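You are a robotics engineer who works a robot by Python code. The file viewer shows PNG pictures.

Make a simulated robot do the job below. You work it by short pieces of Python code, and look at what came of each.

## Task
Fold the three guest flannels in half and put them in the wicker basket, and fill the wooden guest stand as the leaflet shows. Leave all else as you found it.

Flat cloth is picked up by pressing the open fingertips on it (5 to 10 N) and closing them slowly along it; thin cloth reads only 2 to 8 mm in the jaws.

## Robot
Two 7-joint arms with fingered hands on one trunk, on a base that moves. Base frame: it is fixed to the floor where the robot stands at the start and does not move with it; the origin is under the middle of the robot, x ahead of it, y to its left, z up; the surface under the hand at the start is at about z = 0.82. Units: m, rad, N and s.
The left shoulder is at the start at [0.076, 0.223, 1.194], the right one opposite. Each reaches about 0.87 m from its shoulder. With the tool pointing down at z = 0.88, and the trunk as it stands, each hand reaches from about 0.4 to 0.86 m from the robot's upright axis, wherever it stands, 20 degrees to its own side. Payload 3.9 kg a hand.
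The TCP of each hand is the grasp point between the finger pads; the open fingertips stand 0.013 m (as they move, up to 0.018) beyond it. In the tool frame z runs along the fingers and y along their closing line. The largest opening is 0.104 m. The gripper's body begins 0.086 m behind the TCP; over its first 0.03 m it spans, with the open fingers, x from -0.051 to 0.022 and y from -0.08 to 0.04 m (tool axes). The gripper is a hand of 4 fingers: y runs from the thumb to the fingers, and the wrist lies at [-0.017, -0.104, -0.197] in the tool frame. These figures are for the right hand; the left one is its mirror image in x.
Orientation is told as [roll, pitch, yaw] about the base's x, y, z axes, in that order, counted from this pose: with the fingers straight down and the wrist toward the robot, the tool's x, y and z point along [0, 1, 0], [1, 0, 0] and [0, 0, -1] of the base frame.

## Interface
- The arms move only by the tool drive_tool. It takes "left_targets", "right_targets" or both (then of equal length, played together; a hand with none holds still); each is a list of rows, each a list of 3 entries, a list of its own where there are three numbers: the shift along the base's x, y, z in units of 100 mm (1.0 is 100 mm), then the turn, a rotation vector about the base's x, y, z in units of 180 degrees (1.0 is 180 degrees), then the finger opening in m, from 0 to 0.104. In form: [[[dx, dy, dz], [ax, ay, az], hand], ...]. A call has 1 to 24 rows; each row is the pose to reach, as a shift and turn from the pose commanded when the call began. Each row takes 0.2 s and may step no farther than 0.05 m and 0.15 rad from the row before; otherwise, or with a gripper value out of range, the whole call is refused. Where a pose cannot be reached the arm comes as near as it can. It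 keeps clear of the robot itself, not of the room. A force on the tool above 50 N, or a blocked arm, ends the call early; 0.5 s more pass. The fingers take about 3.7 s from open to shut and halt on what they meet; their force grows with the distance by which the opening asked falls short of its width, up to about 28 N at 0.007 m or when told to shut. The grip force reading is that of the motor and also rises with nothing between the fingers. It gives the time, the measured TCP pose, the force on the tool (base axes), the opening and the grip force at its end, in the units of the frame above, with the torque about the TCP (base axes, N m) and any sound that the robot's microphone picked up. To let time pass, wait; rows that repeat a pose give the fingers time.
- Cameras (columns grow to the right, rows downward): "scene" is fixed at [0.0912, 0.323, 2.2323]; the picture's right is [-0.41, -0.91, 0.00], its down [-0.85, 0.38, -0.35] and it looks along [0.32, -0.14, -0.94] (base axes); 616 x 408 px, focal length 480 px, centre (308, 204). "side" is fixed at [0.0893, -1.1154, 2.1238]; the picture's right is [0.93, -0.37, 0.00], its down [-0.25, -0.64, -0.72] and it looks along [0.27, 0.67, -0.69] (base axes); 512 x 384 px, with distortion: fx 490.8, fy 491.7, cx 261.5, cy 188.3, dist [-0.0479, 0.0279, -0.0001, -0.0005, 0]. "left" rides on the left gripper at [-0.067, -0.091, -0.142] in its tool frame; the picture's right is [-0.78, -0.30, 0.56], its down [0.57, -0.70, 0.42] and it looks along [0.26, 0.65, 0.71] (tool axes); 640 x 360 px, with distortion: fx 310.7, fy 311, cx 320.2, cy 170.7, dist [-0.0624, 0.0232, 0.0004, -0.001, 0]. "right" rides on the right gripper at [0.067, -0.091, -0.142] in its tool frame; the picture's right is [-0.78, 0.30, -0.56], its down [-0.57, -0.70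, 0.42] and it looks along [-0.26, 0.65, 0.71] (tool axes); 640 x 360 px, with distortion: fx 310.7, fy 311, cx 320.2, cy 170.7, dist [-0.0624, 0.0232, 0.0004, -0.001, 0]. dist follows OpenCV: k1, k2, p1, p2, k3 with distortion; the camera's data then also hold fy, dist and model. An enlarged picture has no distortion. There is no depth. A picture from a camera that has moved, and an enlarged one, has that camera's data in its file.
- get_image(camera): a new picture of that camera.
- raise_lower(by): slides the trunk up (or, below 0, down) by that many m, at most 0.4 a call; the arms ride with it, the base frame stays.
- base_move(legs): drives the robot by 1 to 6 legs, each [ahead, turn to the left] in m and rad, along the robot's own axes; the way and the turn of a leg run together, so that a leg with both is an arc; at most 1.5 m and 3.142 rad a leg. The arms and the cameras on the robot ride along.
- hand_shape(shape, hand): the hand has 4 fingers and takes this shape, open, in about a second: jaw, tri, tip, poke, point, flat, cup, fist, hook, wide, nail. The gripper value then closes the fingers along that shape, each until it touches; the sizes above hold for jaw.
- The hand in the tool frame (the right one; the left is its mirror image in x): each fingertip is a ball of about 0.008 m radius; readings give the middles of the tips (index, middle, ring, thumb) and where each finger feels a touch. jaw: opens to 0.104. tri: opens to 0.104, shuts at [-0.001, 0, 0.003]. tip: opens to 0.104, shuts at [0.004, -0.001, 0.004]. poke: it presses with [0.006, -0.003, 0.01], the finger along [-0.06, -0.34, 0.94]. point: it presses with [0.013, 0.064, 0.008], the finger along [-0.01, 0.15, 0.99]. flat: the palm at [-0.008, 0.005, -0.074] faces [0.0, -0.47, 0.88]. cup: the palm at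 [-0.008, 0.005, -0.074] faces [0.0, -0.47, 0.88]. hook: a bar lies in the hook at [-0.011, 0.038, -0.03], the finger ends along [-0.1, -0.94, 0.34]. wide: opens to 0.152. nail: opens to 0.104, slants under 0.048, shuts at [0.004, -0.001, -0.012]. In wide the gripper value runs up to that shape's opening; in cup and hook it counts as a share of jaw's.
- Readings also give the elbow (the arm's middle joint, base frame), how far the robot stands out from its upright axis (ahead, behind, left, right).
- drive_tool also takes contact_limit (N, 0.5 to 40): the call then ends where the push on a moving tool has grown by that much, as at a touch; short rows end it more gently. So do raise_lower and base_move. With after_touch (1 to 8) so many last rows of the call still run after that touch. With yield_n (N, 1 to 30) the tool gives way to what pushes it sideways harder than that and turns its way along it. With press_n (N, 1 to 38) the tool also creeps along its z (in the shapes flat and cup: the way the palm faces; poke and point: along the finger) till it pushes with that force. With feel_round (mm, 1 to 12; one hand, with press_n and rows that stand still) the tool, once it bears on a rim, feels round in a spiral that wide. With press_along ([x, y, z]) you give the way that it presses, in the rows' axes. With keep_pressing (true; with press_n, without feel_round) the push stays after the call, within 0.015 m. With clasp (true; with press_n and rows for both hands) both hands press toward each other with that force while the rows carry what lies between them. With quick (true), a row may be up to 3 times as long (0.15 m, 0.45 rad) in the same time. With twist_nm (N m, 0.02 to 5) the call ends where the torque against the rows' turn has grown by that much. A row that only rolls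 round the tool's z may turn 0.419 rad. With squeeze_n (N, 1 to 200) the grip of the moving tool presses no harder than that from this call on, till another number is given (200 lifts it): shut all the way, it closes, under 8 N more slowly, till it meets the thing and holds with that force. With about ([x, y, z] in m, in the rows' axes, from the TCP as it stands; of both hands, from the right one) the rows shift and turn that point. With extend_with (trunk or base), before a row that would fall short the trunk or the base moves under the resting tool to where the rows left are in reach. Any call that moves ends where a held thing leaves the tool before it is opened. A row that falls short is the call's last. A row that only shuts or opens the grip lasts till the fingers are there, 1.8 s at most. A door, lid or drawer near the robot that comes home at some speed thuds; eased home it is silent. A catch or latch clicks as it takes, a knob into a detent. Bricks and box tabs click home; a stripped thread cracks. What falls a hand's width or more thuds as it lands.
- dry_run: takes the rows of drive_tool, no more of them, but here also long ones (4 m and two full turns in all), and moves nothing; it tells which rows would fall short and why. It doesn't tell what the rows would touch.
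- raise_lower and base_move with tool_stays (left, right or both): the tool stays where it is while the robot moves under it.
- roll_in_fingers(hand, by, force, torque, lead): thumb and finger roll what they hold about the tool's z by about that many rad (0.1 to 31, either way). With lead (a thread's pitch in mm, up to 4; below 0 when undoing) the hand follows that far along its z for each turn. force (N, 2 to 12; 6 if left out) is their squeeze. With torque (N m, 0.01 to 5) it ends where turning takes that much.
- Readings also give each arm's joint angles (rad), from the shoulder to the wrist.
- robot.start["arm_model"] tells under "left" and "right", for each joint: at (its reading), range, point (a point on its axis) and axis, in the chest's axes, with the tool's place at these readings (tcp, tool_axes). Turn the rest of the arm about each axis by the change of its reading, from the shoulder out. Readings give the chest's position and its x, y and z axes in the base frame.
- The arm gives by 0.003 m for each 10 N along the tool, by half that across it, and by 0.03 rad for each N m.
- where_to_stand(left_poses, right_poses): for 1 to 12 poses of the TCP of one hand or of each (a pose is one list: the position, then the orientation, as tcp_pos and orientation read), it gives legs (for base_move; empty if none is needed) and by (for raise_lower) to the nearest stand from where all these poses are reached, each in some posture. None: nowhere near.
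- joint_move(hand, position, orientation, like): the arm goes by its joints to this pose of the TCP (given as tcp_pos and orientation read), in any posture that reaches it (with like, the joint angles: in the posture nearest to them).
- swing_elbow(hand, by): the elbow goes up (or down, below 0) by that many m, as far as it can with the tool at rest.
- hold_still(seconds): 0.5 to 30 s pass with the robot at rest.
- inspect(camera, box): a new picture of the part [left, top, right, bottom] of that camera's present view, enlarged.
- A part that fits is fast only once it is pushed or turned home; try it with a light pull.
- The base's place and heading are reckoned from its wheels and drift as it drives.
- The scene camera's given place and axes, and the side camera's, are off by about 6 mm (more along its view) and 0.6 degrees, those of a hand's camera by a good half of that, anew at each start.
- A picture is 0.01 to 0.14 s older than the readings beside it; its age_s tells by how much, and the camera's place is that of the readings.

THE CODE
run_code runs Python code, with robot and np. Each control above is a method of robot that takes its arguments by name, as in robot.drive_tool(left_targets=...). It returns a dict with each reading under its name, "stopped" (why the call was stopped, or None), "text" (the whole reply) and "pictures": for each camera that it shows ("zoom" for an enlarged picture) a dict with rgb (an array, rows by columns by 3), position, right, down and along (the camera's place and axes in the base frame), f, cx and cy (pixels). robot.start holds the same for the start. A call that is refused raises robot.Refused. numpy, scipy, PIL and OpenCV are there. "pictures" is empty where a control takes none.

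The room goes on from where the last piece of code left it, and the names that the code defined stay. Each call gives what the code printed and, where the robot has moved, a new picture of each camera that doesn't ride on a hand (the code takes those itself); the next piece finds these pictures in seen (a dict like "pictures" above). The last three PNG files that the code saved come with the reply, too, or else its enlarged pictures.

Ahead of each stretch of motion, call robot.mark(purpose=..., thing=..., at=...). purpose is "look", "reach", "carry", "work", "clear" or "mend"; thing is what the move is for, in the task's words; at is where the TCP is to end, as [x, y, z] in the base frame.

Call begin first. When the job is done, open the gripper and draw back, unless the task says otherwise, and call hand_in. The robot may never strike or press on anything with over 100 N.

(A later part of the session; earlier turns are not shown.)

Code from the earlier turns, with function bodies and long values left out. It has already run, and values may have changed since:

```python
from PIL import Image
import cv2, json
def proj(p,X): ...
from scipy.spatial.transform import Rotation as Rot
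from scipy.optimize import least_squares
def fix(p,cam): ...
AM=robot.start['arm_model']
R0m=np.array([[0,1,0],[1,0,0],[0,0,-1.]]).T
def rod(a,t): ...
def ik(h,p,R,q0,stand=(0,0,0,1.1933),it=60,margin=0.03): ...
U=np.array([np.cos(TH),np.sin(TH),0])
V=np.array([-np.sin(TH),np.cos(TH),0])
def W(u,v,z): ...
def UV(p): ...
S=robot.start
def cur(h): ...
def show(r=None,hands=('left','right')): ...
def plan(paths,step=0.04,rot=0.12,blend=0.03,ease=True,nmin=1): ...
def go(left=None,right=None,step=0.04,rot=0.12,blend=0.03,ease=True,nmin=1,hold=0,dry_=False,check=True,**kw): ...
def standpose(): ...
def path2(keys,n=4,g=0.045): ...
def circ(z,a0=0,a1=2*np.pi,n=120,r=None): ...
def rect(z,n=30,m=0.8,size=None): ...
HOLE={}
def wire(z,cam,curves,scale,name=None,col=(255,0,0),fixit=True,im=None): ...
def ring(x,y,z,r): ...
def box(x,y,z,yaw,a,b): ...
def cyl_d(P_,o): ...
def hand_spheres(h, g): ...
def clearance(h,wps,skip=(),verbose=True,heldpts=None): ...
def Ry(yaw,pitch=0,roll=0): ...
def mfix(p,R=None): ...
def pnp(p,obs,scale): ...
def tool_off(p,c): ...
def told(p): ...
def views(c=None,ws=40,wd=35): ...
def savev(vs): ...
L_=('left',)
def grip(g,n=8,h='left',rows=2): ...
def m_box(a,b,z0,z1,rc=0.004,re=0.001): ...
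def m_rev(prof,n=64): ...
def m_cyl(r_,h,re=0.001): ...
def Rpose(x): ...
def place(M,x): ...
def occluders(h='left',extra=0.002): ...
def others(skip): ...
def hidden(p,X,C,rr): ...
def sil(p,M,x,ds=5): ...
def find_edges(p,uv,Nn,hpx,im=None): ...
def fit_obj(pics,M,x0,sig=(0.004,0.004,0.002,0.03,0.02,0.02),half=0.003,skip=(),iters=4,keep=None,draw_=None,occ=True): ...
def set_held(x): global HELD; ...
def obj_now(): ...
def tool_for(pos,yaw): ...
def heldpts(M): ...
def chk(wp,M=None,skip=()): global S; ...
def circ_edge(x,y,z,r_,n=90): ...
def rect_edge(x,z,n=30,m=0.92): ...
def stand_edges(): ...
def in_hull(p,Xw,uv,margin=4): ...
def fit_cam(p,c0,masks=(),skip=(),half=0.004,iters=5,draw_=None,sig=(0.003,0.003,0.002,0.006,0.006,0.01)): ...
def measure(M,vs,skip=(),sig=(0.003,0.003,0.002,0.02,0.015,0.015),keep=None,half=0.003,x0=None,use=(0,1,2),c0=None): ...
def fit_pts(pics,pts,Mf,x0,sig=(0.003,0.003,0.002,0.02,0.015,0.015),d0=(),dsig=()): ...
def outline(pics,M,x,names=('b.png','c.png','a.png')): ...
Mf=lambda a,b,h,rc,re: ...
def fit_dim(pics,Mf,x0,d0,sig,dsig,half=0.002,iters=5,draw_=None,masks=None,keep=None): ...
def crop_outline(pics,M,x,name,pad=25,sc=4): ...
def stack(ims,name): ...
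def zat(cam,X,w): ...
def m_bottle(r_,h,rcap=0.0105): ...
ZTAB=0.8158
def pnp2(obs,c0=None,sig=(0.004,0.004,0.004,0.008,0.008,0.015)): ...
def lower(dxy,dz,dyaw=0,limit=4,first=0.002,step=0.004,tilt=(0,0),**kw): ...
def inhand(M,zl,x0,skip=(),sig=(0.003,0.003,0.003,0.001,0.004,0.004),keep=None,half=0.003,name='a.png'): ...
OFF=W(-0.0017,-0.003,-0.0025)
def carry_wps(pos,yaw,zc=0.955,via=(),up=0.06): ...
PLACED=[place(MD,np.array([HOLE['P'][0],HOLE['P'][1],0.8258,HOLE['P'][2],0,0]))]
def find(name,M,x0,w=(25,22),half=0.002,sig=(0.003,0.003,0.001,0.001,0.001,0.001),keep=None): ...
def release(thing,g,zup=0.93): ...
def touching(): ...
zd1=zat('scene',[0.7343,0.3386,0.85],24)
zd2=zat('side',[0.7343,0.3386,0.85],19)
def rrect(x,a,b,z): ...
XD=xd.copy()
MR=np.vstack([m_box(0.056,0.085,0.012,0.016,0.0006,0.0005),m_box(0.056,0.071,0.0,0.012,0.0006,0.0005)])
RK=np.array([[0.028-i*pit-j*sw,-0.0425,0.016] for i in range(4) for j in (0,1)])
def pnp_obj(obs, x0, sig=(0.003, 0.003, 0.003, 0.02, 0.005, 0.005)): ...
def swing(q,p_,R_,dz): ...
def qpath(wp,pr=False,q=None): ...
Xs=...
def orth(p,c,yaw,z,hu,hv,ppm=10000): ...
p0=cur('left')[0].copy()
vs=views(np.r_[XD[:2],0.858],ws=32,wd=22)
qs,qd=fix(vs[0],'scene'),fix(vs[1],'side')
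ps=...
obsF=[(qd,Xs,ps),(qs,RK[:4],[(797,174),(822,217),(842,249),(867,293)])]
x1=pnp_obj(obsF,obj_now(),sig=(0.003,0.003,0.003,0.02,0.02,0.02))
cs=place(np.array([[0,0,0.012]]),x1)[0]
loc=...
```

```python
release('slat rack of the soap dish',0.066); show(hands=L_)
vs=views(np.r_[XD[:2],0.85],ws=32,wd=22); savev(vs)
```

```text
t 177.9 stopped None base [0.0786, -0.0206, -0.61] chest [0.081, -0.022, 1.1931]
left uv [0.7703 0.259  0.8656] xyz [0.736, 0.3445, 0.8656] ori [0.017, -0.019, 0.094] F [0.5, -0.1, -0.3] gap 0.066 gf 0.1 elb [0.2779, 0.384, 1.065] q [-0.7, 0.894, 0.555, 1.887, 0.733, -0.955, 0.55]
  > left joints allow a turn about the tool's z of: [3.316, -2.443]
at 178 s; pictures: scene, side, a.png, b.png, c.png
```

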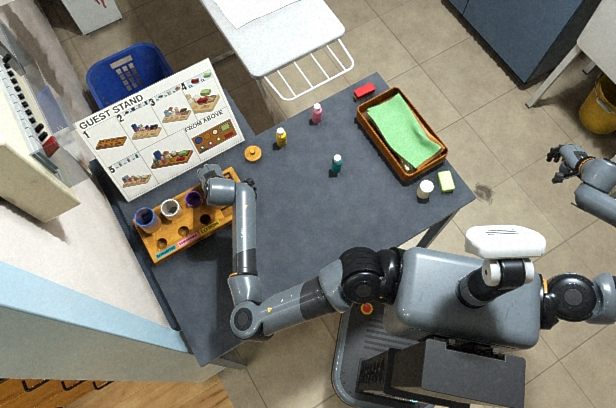

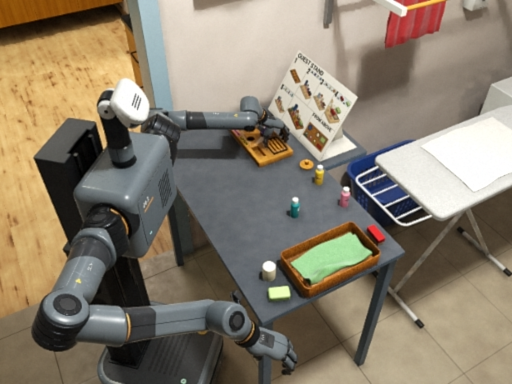

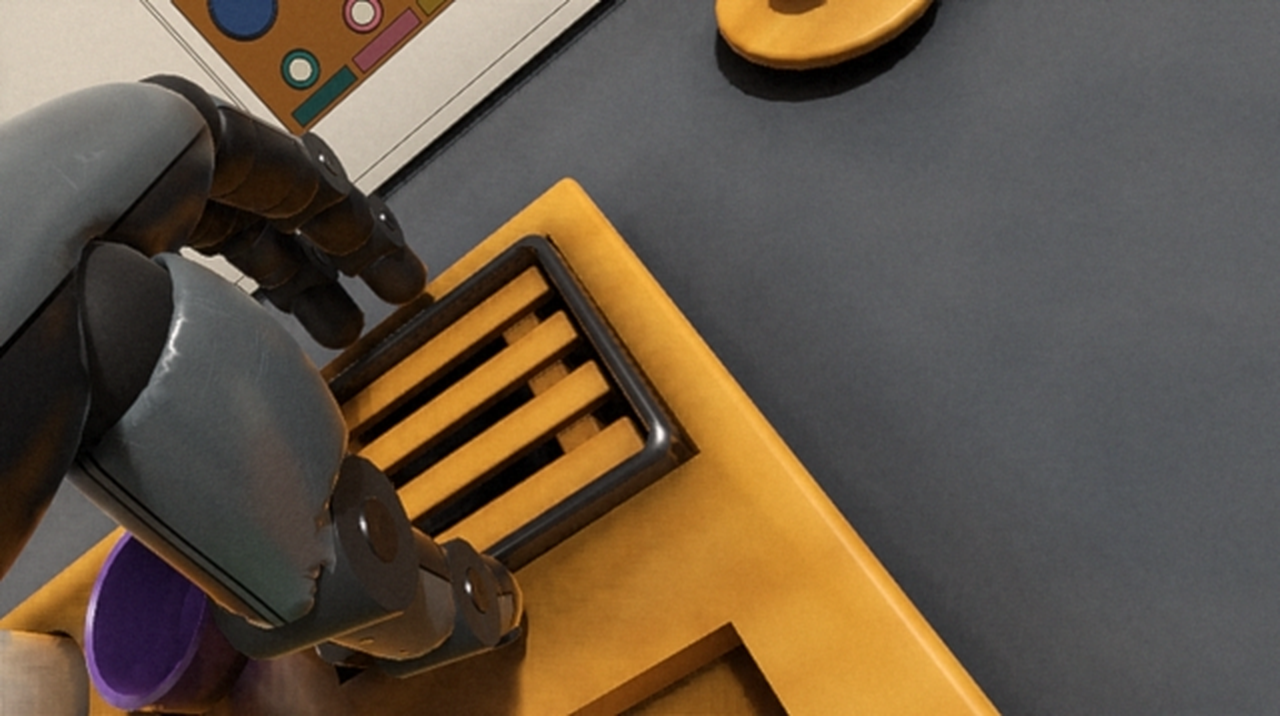

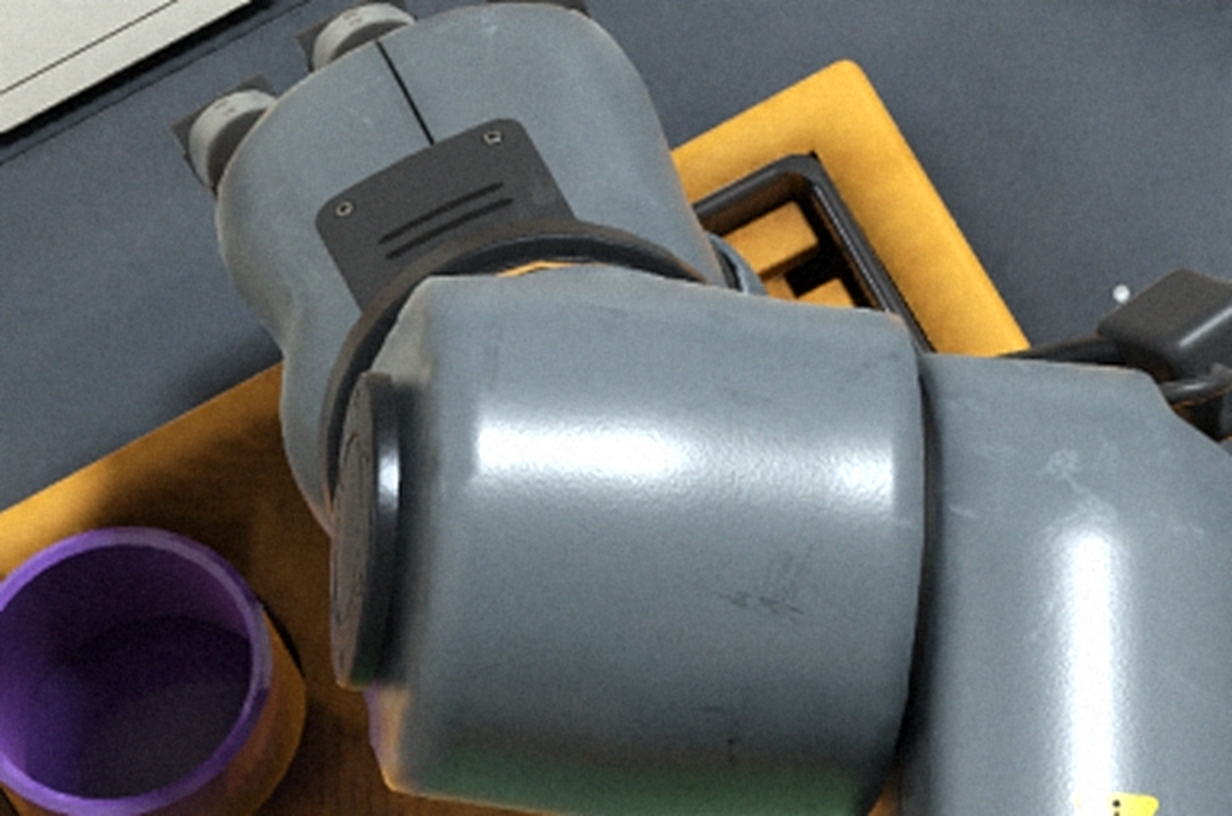

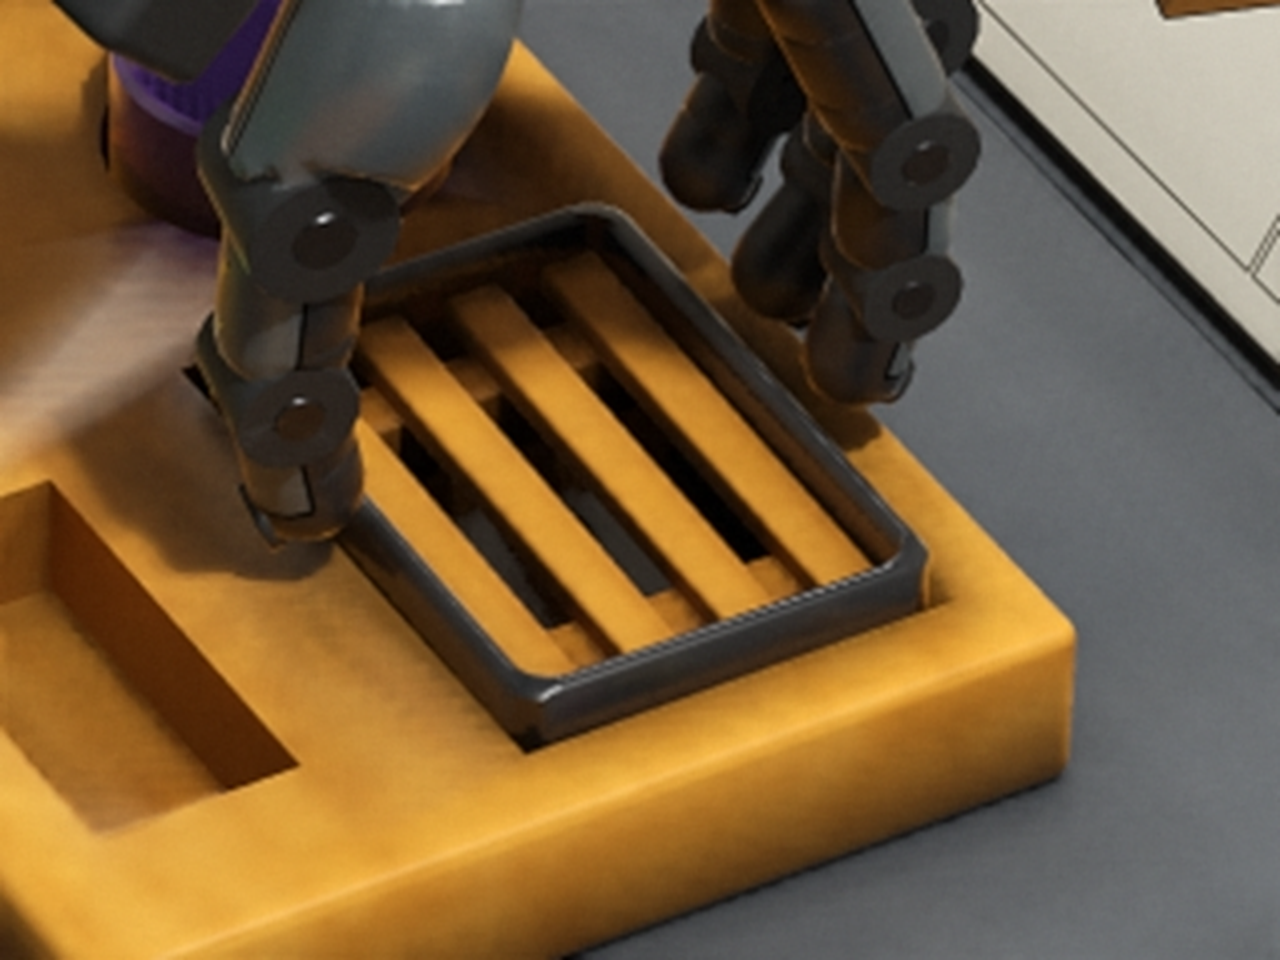

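```python
Mc=m_cyl(0.0205,0.055,0.001)
XC,zc_=find('candle',Mc,[0.4674,-0.2425,ZTAB,0,0,0],w=(42,36))
def basket_d(Pp,rr):
    u_,v_=Pp@U,Pp@V; du=np.maximum(np.maximum(0.492-u_,u_-0.787),0); dv=np.maximum(np.maximum(-0.424-v_,v_+0.258),0); dz=np.maximum(Pp[:,2]-0.872,0)
    return (np.sqrt(du**2+dv**2+dz**2)-rr).min()
def hand_pts(pg,Rg,g):
    Hs=hand_spheres('left',g); return pg+OFF+Hs[:,:3]@Rg.T,Hs[:,3]
p,R=cur('left')
for yaw in (-0.6,-1.0,-1.3,-1.5,-1.7):
    Rg=Ry(yaw,-0.025); pg=told([XC[0],XC[1],0.871-0.008])
    wp=[(p+[0,0,0.045],R,0.066),(np.array([0.70,0.26,0.94]),Ry(-0.1),0.064),(np.array([0.56,-0.02,0.95]),Ry(0.6*yaw),0.064),(np.array([pg[0]+0.015,pg[1]+0.04,0.945]),Ry(yaw*0.97),0.064),(pg+[0,0,0.05],Rg,0.064),(pg,Rg,0.064)]
    print(yaw,'basket',round(basket_d(*hand_pts(pg,Rg,0.064)),3)); chk(wp,skip=('dish',)); go(left=wp,dry_=True)
```

```text
candle [ 0.4676 -0.2424  0.8158  0.     -0.      0.    ] [0.0001 0.0001 0.0002 0.001  0.001  0.001 ]
-0.6 basket -0.006
left {'hand-candle': 0.011} elbow [0.511 0.166 1.325] q [-1.15  2.57  0.74  2.45  0.42 -0.79  2.19]
N 21 left hand would fall short: row 10, 11, 12, 13, 14, 15, 16, 17, 18, 19, 20, 21 (row 10: the arm would meet the robot's body; short by 0.04 m and 0.035 rad; another posture of the arm reaches the last pose) 
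-1.0 basket -0.005
left {'hand-candle': 0.011} elbow [0.511 0.168 1.324] q [-1.15  2.57  0.68  2.37  0.21 -0.55  2.01]
N 21 left hand would fall short: row 10, 11, 12, 13, 14, 15, 16, 17, 18, 19, 20, 21 (row 10: the arm would meet the robot's body; short by 0.035 m and 0.052 rad; another posture of the arm reaches the last pose) 
-1.3 basket 0.004
left {'hand-candle': 0.011} elbow [0.511 0.168 1.324] q [-1.15  2.57  0.66  2.29  0.06 -0.34  1.9 ]
N 21 left hand would fall short: row 10, 11, 12, 13, 14, 15, 16, 17, 18, 19, 20, 21 (row 10: the arm would meet the robot's body; short by 0.025 m and 0.052 rad; another posture of the arm reaches the last pose) 
-1.5 basket 0.013
left {'hand-candle': 0.011} elbow [0.511 0.168 1.324] q [-1.15  2.57  0.66  2.24  0.   -0.19  1.79]
N 21 left hand would fall short: row 10, 11, 12, 13, 14, 15, 16, 17, 18, 19, 20, 21 (row 10: the arm would meet the robot's body; short by 0.017 m and 0.035 rad; another posture of the arm reaches the last pose) 
-1.7 basket 0.023
left {'hand-candle': 0.011} elbow [0.511 0.168 1.324] q [-1.15  2.57  0.71  2.28  0.65 -0.11  1.01]
N 21 left hand would fall short: row 10, 11, 12, 13, 14, 15, 16, 17, 18, 19, 20, 21 (row 10: joint 4, 6 at its end (1 is at the shoulder); short by 0.007 m and 0.017 rad; another posture of the arm reaches the last pose)
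at 178 s; pictures: scene, side, b.png, c.png
```

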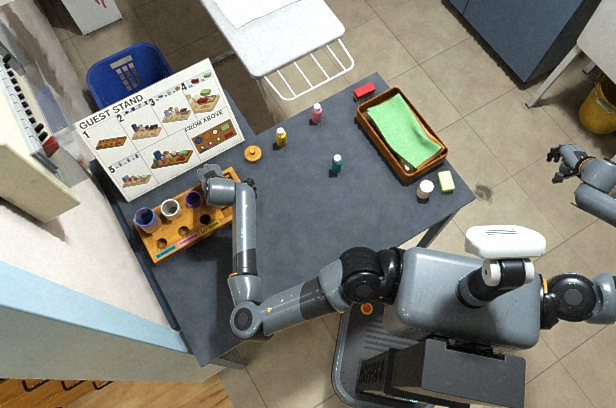

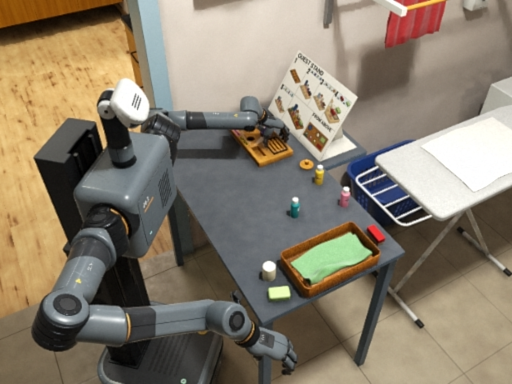

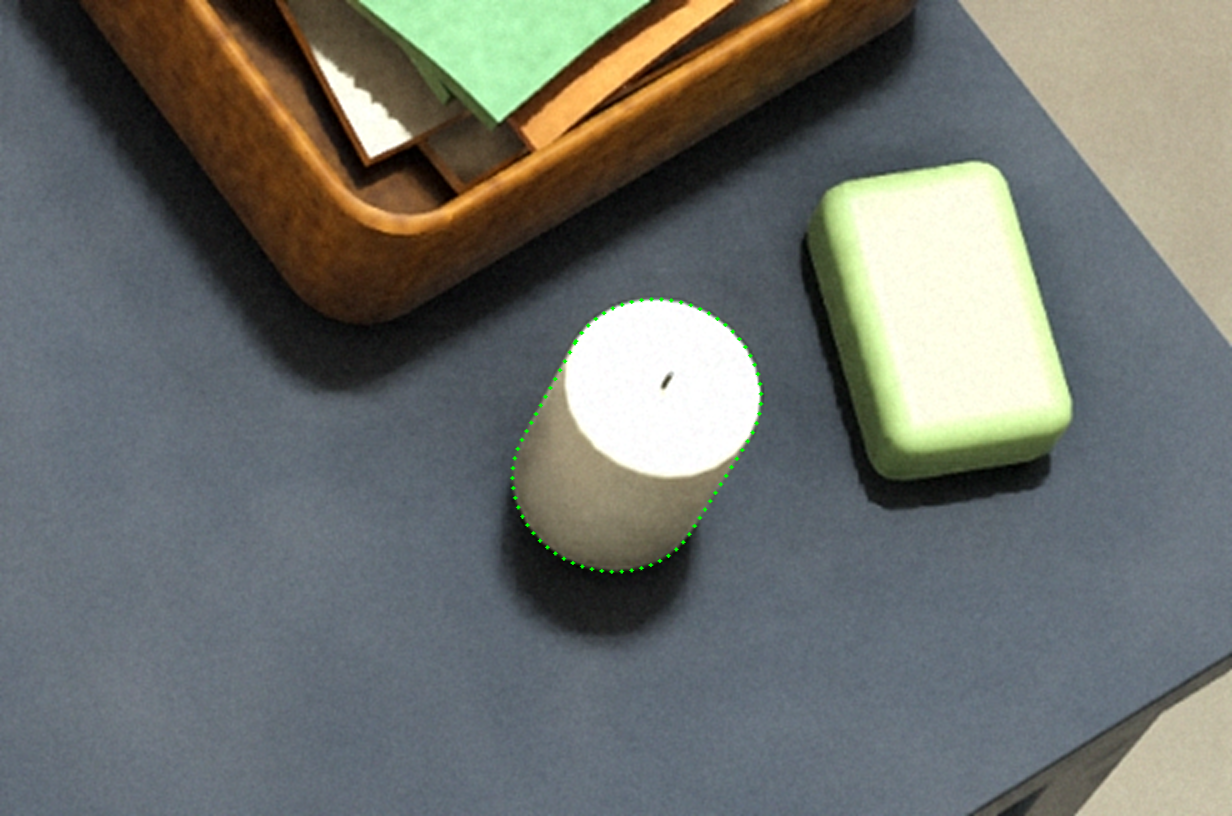

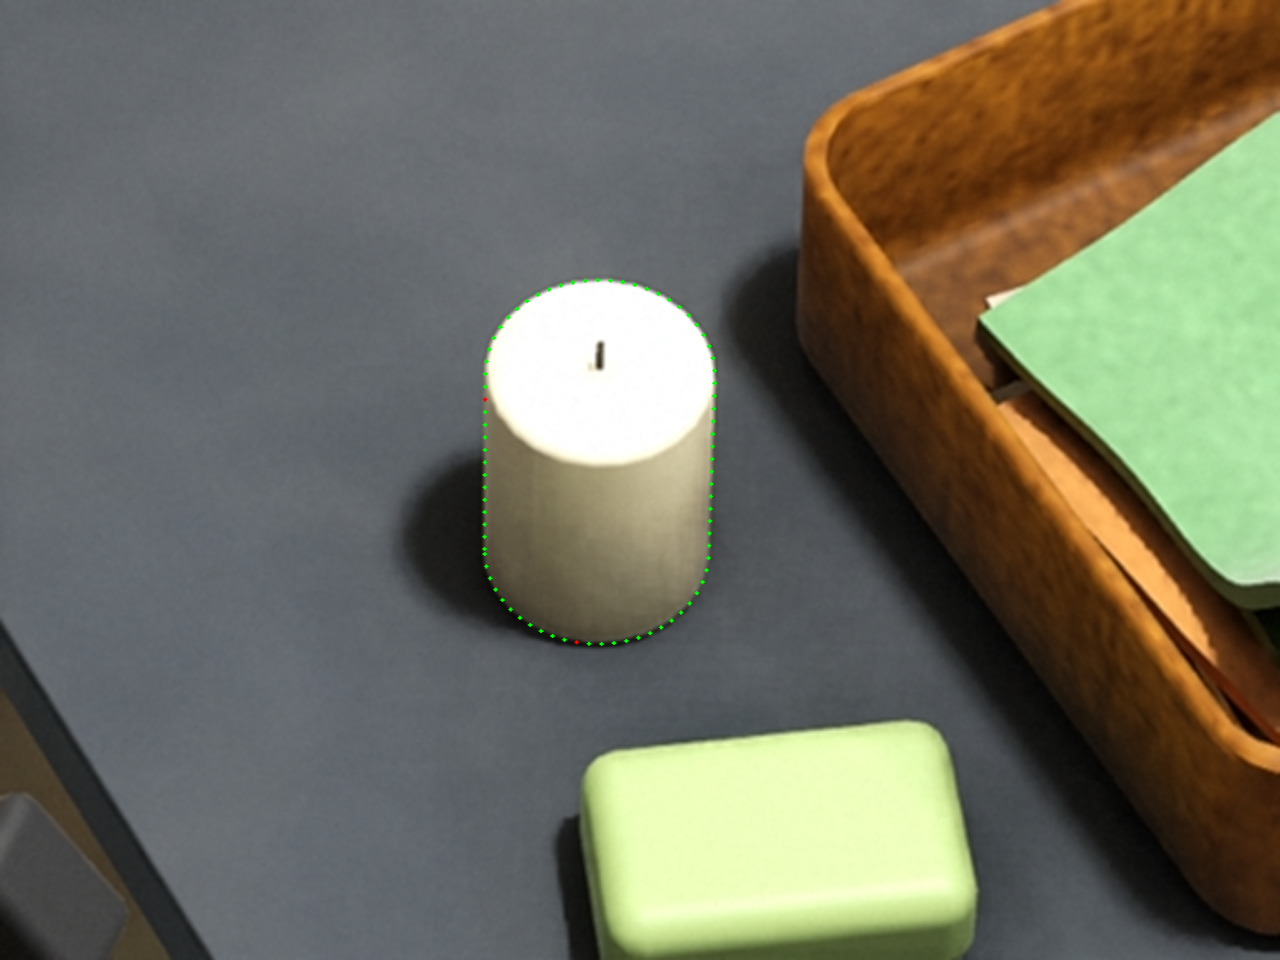

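```python
LIM=AM['left']['lim']
def sim(wp,start=None,q=None):
    global S
    S0=S
    if start is not None:
        e=Rot.from_matrix(start[1]@R0m.T).as_euler('xyz'); S={**S,'left_tcp_pos':list(start[0]),'left_orientation':list(e)}
    try: pl=plan({'left':wp},0.03,0.09,0.03,False)['left']
    finally: S=S0
    q=np.array(S['left_joint angles']) if q is None else q; st=(*standpose(),S['chest position'][2]); mg=9; ez=0; em=0; tr=0
    for p_,R_,g in pl:
        q0=q; q,e,pts=ik('left',p_,R_,q,st,margin=0.0,it=20); mg=min(mg,np.minimum(q-LIM[:,0],LIM[:,1]-q).min()); ez=max(ez,pts[3][2]); em=max(em,e); tr+=np.abs(q-q0).sum()
    return q,pts[3],mg,ez,em,tr
yaw=-1.5; Rg=Ry(yaw,-0.025); pg=told([XC[0],XC[1],0.871-0.008])
for a,b,ya,yb in[((0.74,0.15),(0.62,-0.12),-0.2,-0.9),((0.76,0.15),(0.66,-0.14),-0.2,-0.9),((0.76,0.15),(0.66,-0.14),-0.5,-1.3),((0.72,0.15),(0.60,-0.12),-0.6,-1.3),((0.76,0.10),(0.62,-0.18),-0.1,-0.6),((0.72,0.12),(0.58,-0.13),-0.9,-1.5),((0.70,0.15),(0.56,-0.10),-0.9,-1.5)]:
    wp=[(p+[0,0,0.045],R,0.066),(np.array([*a,0.945]),Ry(ya),0.064),(np.array([*b,0.945]),Ry(yb),0.064),(pg+[0.005,0.005,0.065],Rg,0.064),(pg,Rg,0.064)]
    q,el,mg,ez,em,tr=sim(wp); print(a,b,ya,yb,q.round(2),el.round(3),'margin',round(mg,2),'ez',round(ez,2),'err',round(em,4),'travel',round(tr,1)); go(left=wp,dry_=True)
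```

```text
(0.74, 0.15) (0.62, -0.12) -0.2 -0.9 [ 0.39  0.91 -0.88  2.31  0.64 -1.06  0.37] [0.483 0.22  1.024] margin 0.08 ez 1.11 err 0.0 travel 5.5
N 22 every row is in reach 
(0.76, 0.15) (0.66, -0.14) -0.2 -0.9 [ 0.38  0.9  -0.87  2.31  0.63 -1.07  0.36] [0.481 0.22  1.021] margin 0.1 ez 1.11 err 0.0 travel 5.4
N 23 every row is in reach 
(0.76, 0.15) (0.66, -0.14) -0.5 -1.3 [ 0.37  0.89 -0.86  2.31  0.63 -1.08  0.35] [0.478 0.219 1.017] margin 0.11 ez 1.13 err 0.0 travel 6.6
N 23 every row is in reach 
(0.72, 0.15) (0.6, -0.12) -0.6 -1.3 [ 0.39  0.91 -0.88  2.31  0.64 -1.06  0.37] [0.483 0.22  1.024] margin 0.08 ez 1.14 err 0.0 travel 6.6
N 22 every row is in reach 
(0.76, 0.1) (0.62, -0.18) -0.1 -0.6 [ 0.4   0.92 -0.89  2.31  0.64 -1.05  0.39] [0.486 0.22  1.028] margin 0.1 ez 1.09 err 0.0 travel 7.0
N 26 every row is in reach 
(0.72, 0.12) (0.58, -0.13) -0.9 -1.5 [ 0.39  0.91 -0.88  2.31  0.64 -1.06  0.37] [0.483 0.22  1.023] margin 0.09 ez 1.15 err 0.0 travel 7.8
N 24 every row is in reach 
(0.7, 0.15) (0.56, -0.1) -0.9 -1.5 [ 0.4   0.92 -0.89  2.31  0.64 -1.05  0.39] [0.486 0.22  1.028] margin 0.04 ez 1.16 err 0.0001 travel 8.5
N 24 every row is in reach
at 178 s; pictures: scene, side
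```

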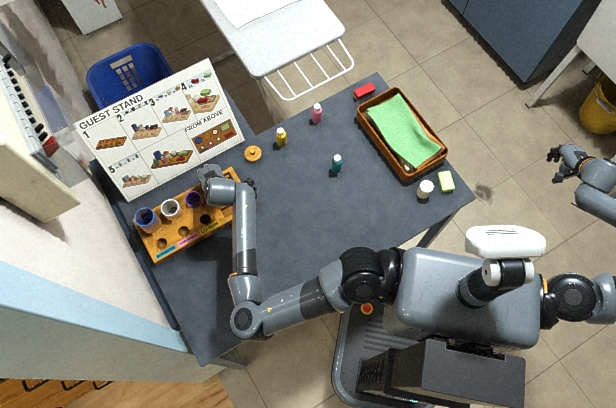

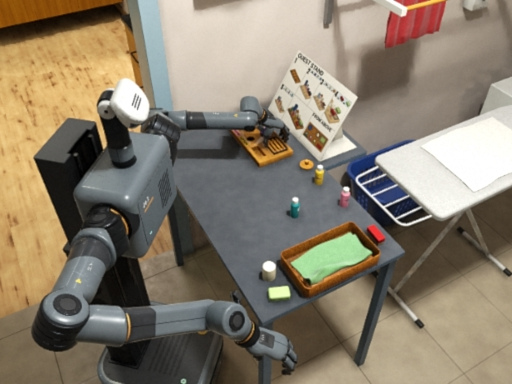

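```python
PLACED.append(place(MR,np.r_[XD[:2],0.8265,XD[3],0,0]))
wp=[(p+[0,0,0.045],R,0.066),(np.array([0.75,0.15,0.945]),Ry(-0.2),0.064),(np.array([0.64,-0.13,0.945]),Ry(-0.9),0.064),(pg+[0.005,0.005,0.065],Rg,0.064),(pg,Rg,0.064)]
res=chk(wp,skip=('dish',)); q,el,mg,ez,em,tr=sim(wp)
for yh in (0.1,-0.2):
    ph=told([HOLE['H3'][0],HOLE['H3'][1],0.8595+0.007+0.047]); Rh=Ry(yh,-0.025)
    wb=[(pg+[0,0,0.085],Rg),(np.array([0.64,-0.13,0.975]),Ry(-0.9)),(np.array([0.75,0.15,0.975]),Ry(-0.3)),(ph+[0,-0.02,0.04],Rh),(ph,Rh)]
    o=sim(wb,(pg,Rg),q); print(yh,[np.round(a,2) for a in o])
assert min(v for k,v in res.items() if k!='ikerr')>0.008
robot.mark(purpose='reach',thing='candle',at=[float(a) for a in pg])
r=go(left=wp,step=0.04,blend=0.03); show(hands=L_)
vs=views(); savev(vs)
xh=inhand(Mc,vs[2],XC,skip=('candle',))
```

```text
left {'hand-candle': 0.011, 'ikerr': 0.0} elbow [0.48  0.216 1.018] q [ 0.38  0.89 -0.88  2.3   0.62 -1.07  0.36]
0.1 [array([-0.74,  0.89,  0.81,  1.77,  0.99, -1.02,  0.26]), array([0.27, 0.39, 1.08]), np.float64(0.07), np.float64(1.12), np.float64(0.0), np.float64(6.35)]
-0.2 [array([-0.72,  0.93,  0.87,  1.66,  1.28, -1.05, -0.19]), array([0.28, 0.39, 1.08]), np.float64(0.07), np.float64(1.12), np.float64(0.0), np.float64(7.15)]
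t 182.8 stopped None base [0.0786, -0.0206, -0.61] chest [0.0809, -0.0222, 1.1926]
left uv [ 0.438  -0.2906  0.8651] xyz [0.4681, -0.2391, 0.8651] ori [0.004, -0.023, -1.501] F [0.4, 0.0, -0.6] gap 0.0643 gf 0.2 elb [0.479, 0.2191, 1.0179] q [0.372, 0.892, -0.864, 2.314, 0.627, -1.077, 0.356]
  > left joints allow a turn about the tool's z of: [3.84, -1.745]
x [ 4.682e-01 -2.443e-01  8.154e-01  0.000e+00 -2.000e-04 -1.000e-04] minus x0 uv [ 0.0004 -0.0019 -0.0004] sd [0.0003 0.0006 0.001  0.001  0.0039 0.0038] in tool [0.0012 0.001  0.0472]
at 183 s; pictures: scene, side, b.png, c.png, a.png
```

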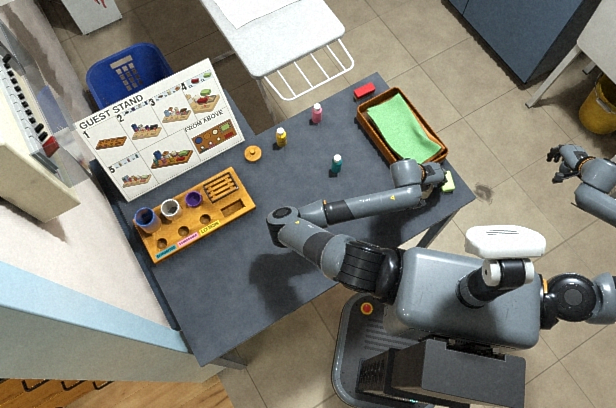

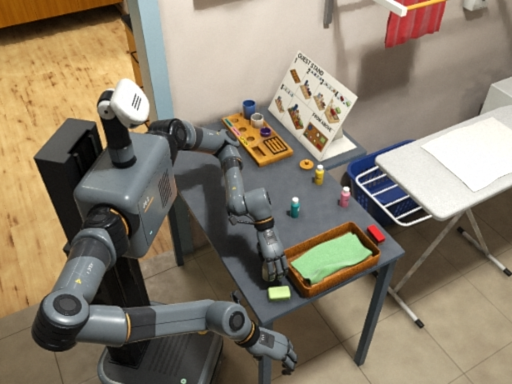

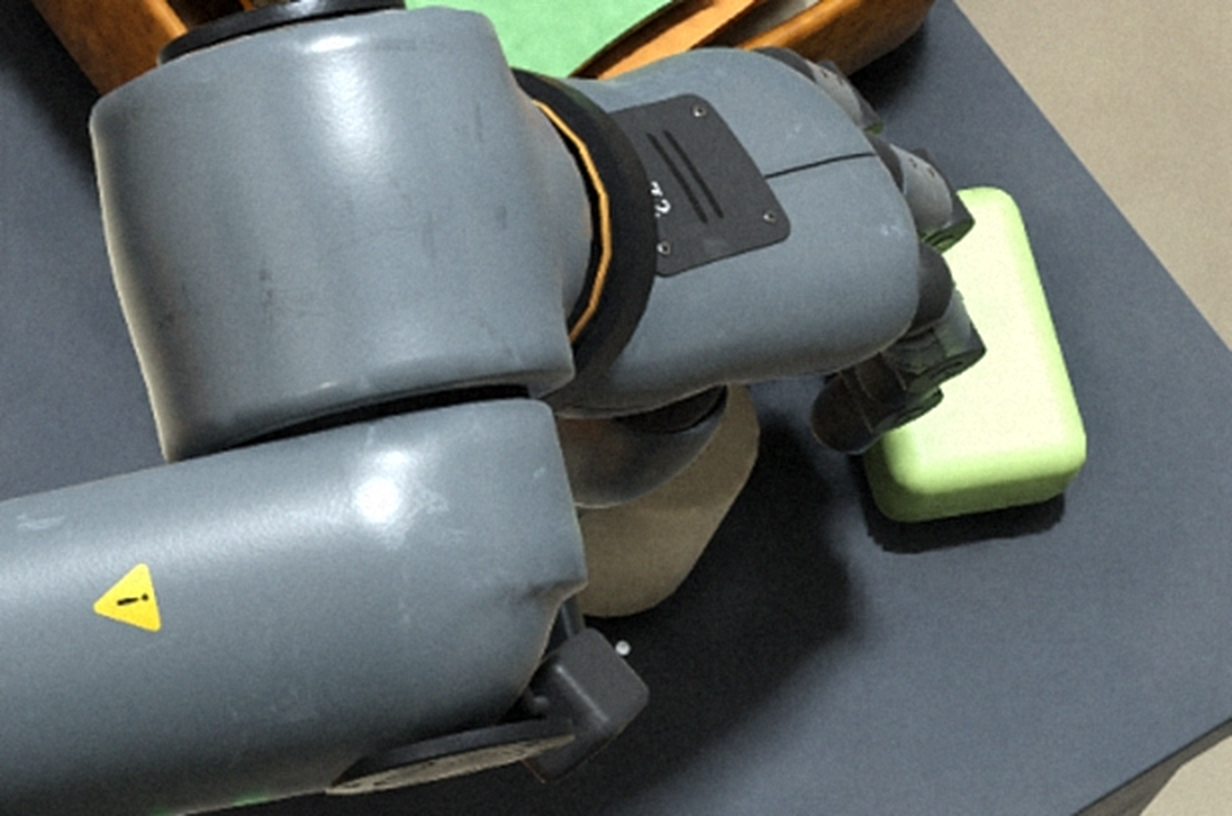

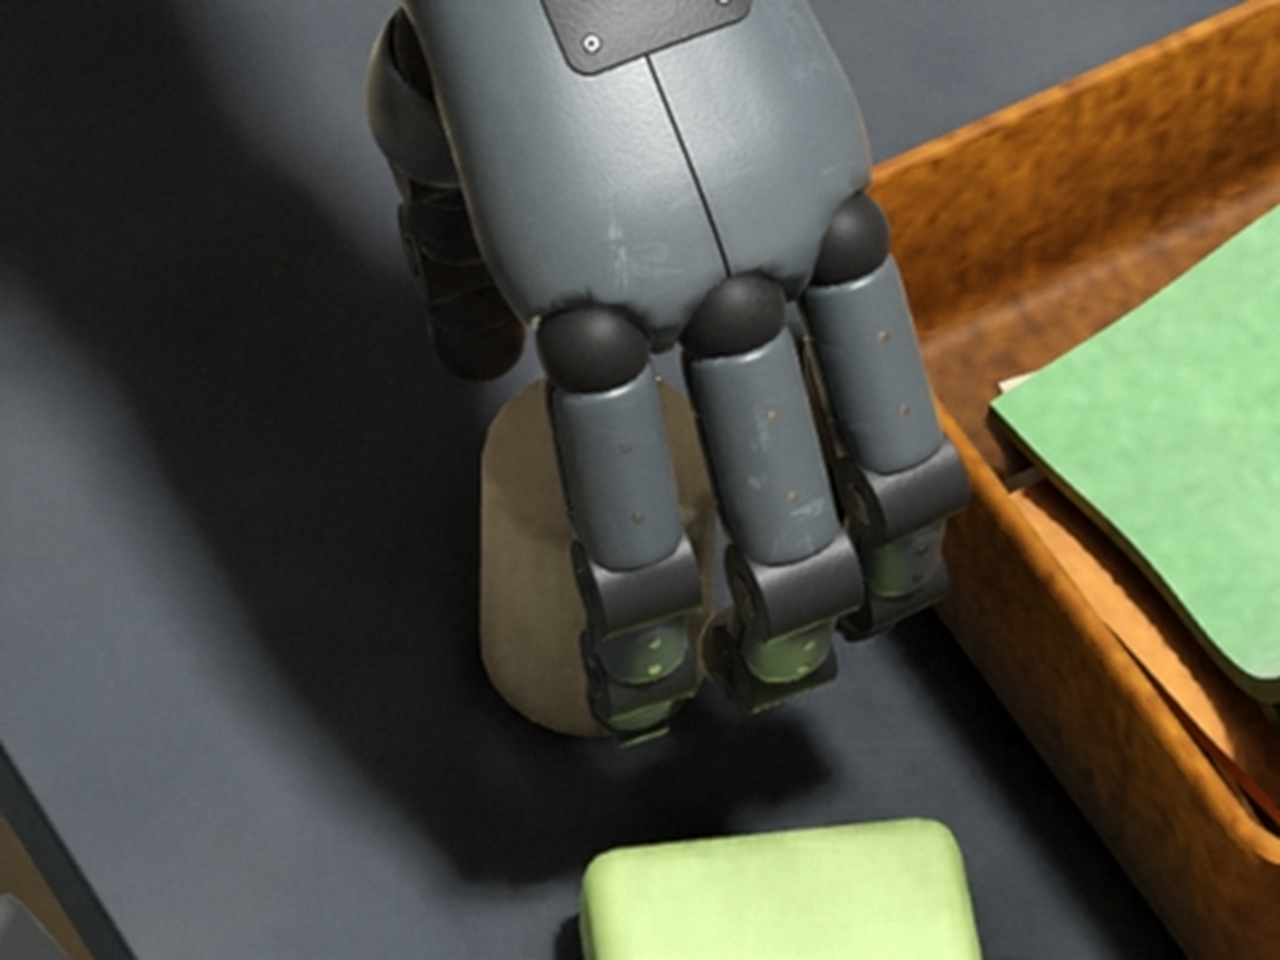

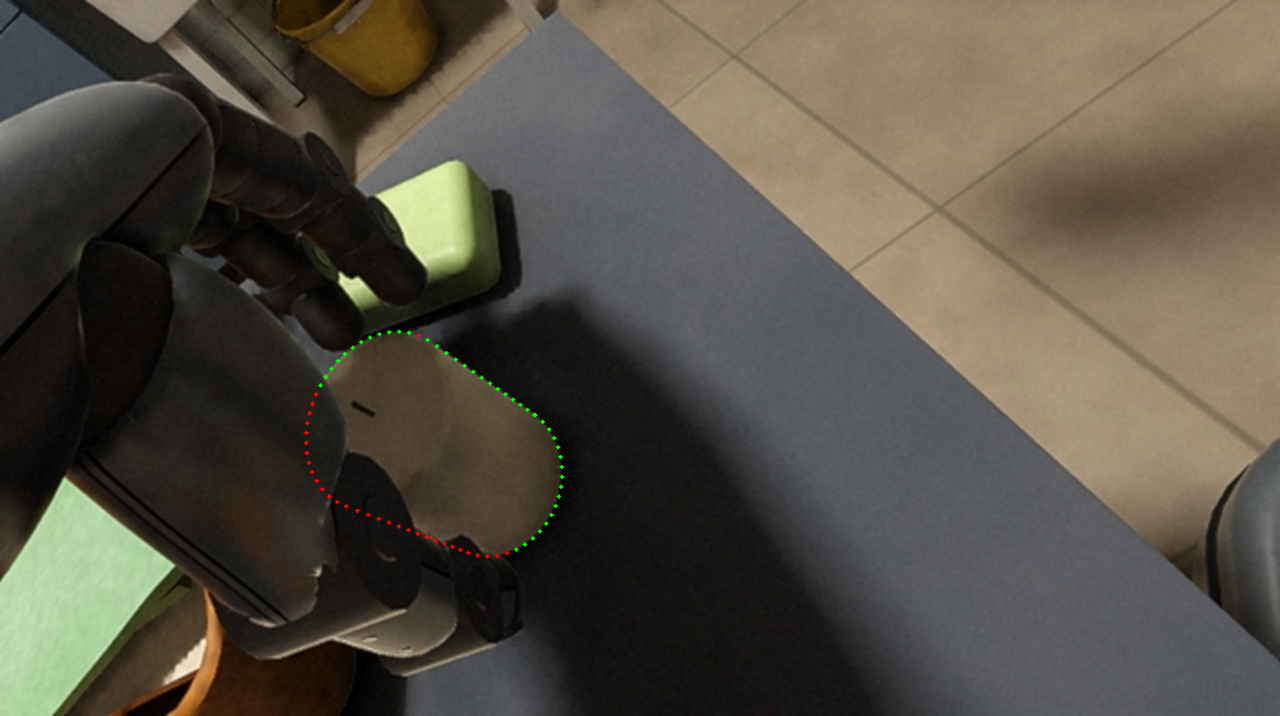

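```python
def rimfit(c0,z0,ro,ri,w=(16,13),names=('b.png','c.png')):
    z1=zat('scene',[c0[0],c0[1],z0],w[0]); z2=zat('side',[c0[0],c0[1],z0],w[1]); out=[]
    an=np.linspace(0,2*np.pi,90,endpoint=False); Nn=np.c_[np.cos(an),np.sin(an),0*an]; x=np.array([c0[0],c0[1],z0,ro,ri]); half=0.0015
    for it in range(5):
        obs=[]
        for p_ in (z1,z2):
            ppm=p_['f']/((x[:3]-p_['position'])@p_['along']); dv=(x[:3]-p_['position'])[:2]; dv/=np.linalg.norm(dv)
            for k in (3,4):
                X=x[:3]+x[k]*Nn; uv=proj(p_,X); t=proj(p_,X+1e-4*np.c_[-Nn[:,1],Nn[:,0],Nn[:,2]])-uv; t/=np.linalg.norm(t,axis=1)[:,None]; n2=np.c_[t[:,1],-t[:,0]]
                E,w_=find_edges(p_,uv,n2,max(2.0,half*ppm)); obs.append((p_,k,E,n2,w_,ppm))
        def rs(y): return np.concatenate([((proj(p_,y[:3]+y[k]*Nn)-E)*n2).sum(1)/ppm*w_ for p_,k,E,n2,w_,ppm in obs])
        x=least_squares(rs,x,loss='cauchy',f_scale=0.0002,x_scale=0.001).x; half=max(half*0.7,0.0006)
    for p_,nm,sc in zip((z1,z2),names,(2,2.5)): wire(p_,None,[x[:3]+x[3]*Nn,x[:3]+x[4]*Nn],sc,nm,fixit=False)
    print(x.round(4),'res',np.median(np.abs(rs(x))).round(5)); return x
RG=rimfit(HOLE['H2'],0.8835,0.0268,0.0236,names=('a.png','d.png'))
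RP=rimfit(HOLE['H3'],0.8592,0.0247,0.0217)
```

```text
[0.7185 0.5008 0.8834 0.027  0.0238] res 4e-05
[0.7287 0.4289 0.8593 0.0251 0.0218] res 3e-05
at 183 s; pictures: d.png, b.png, c.png
```

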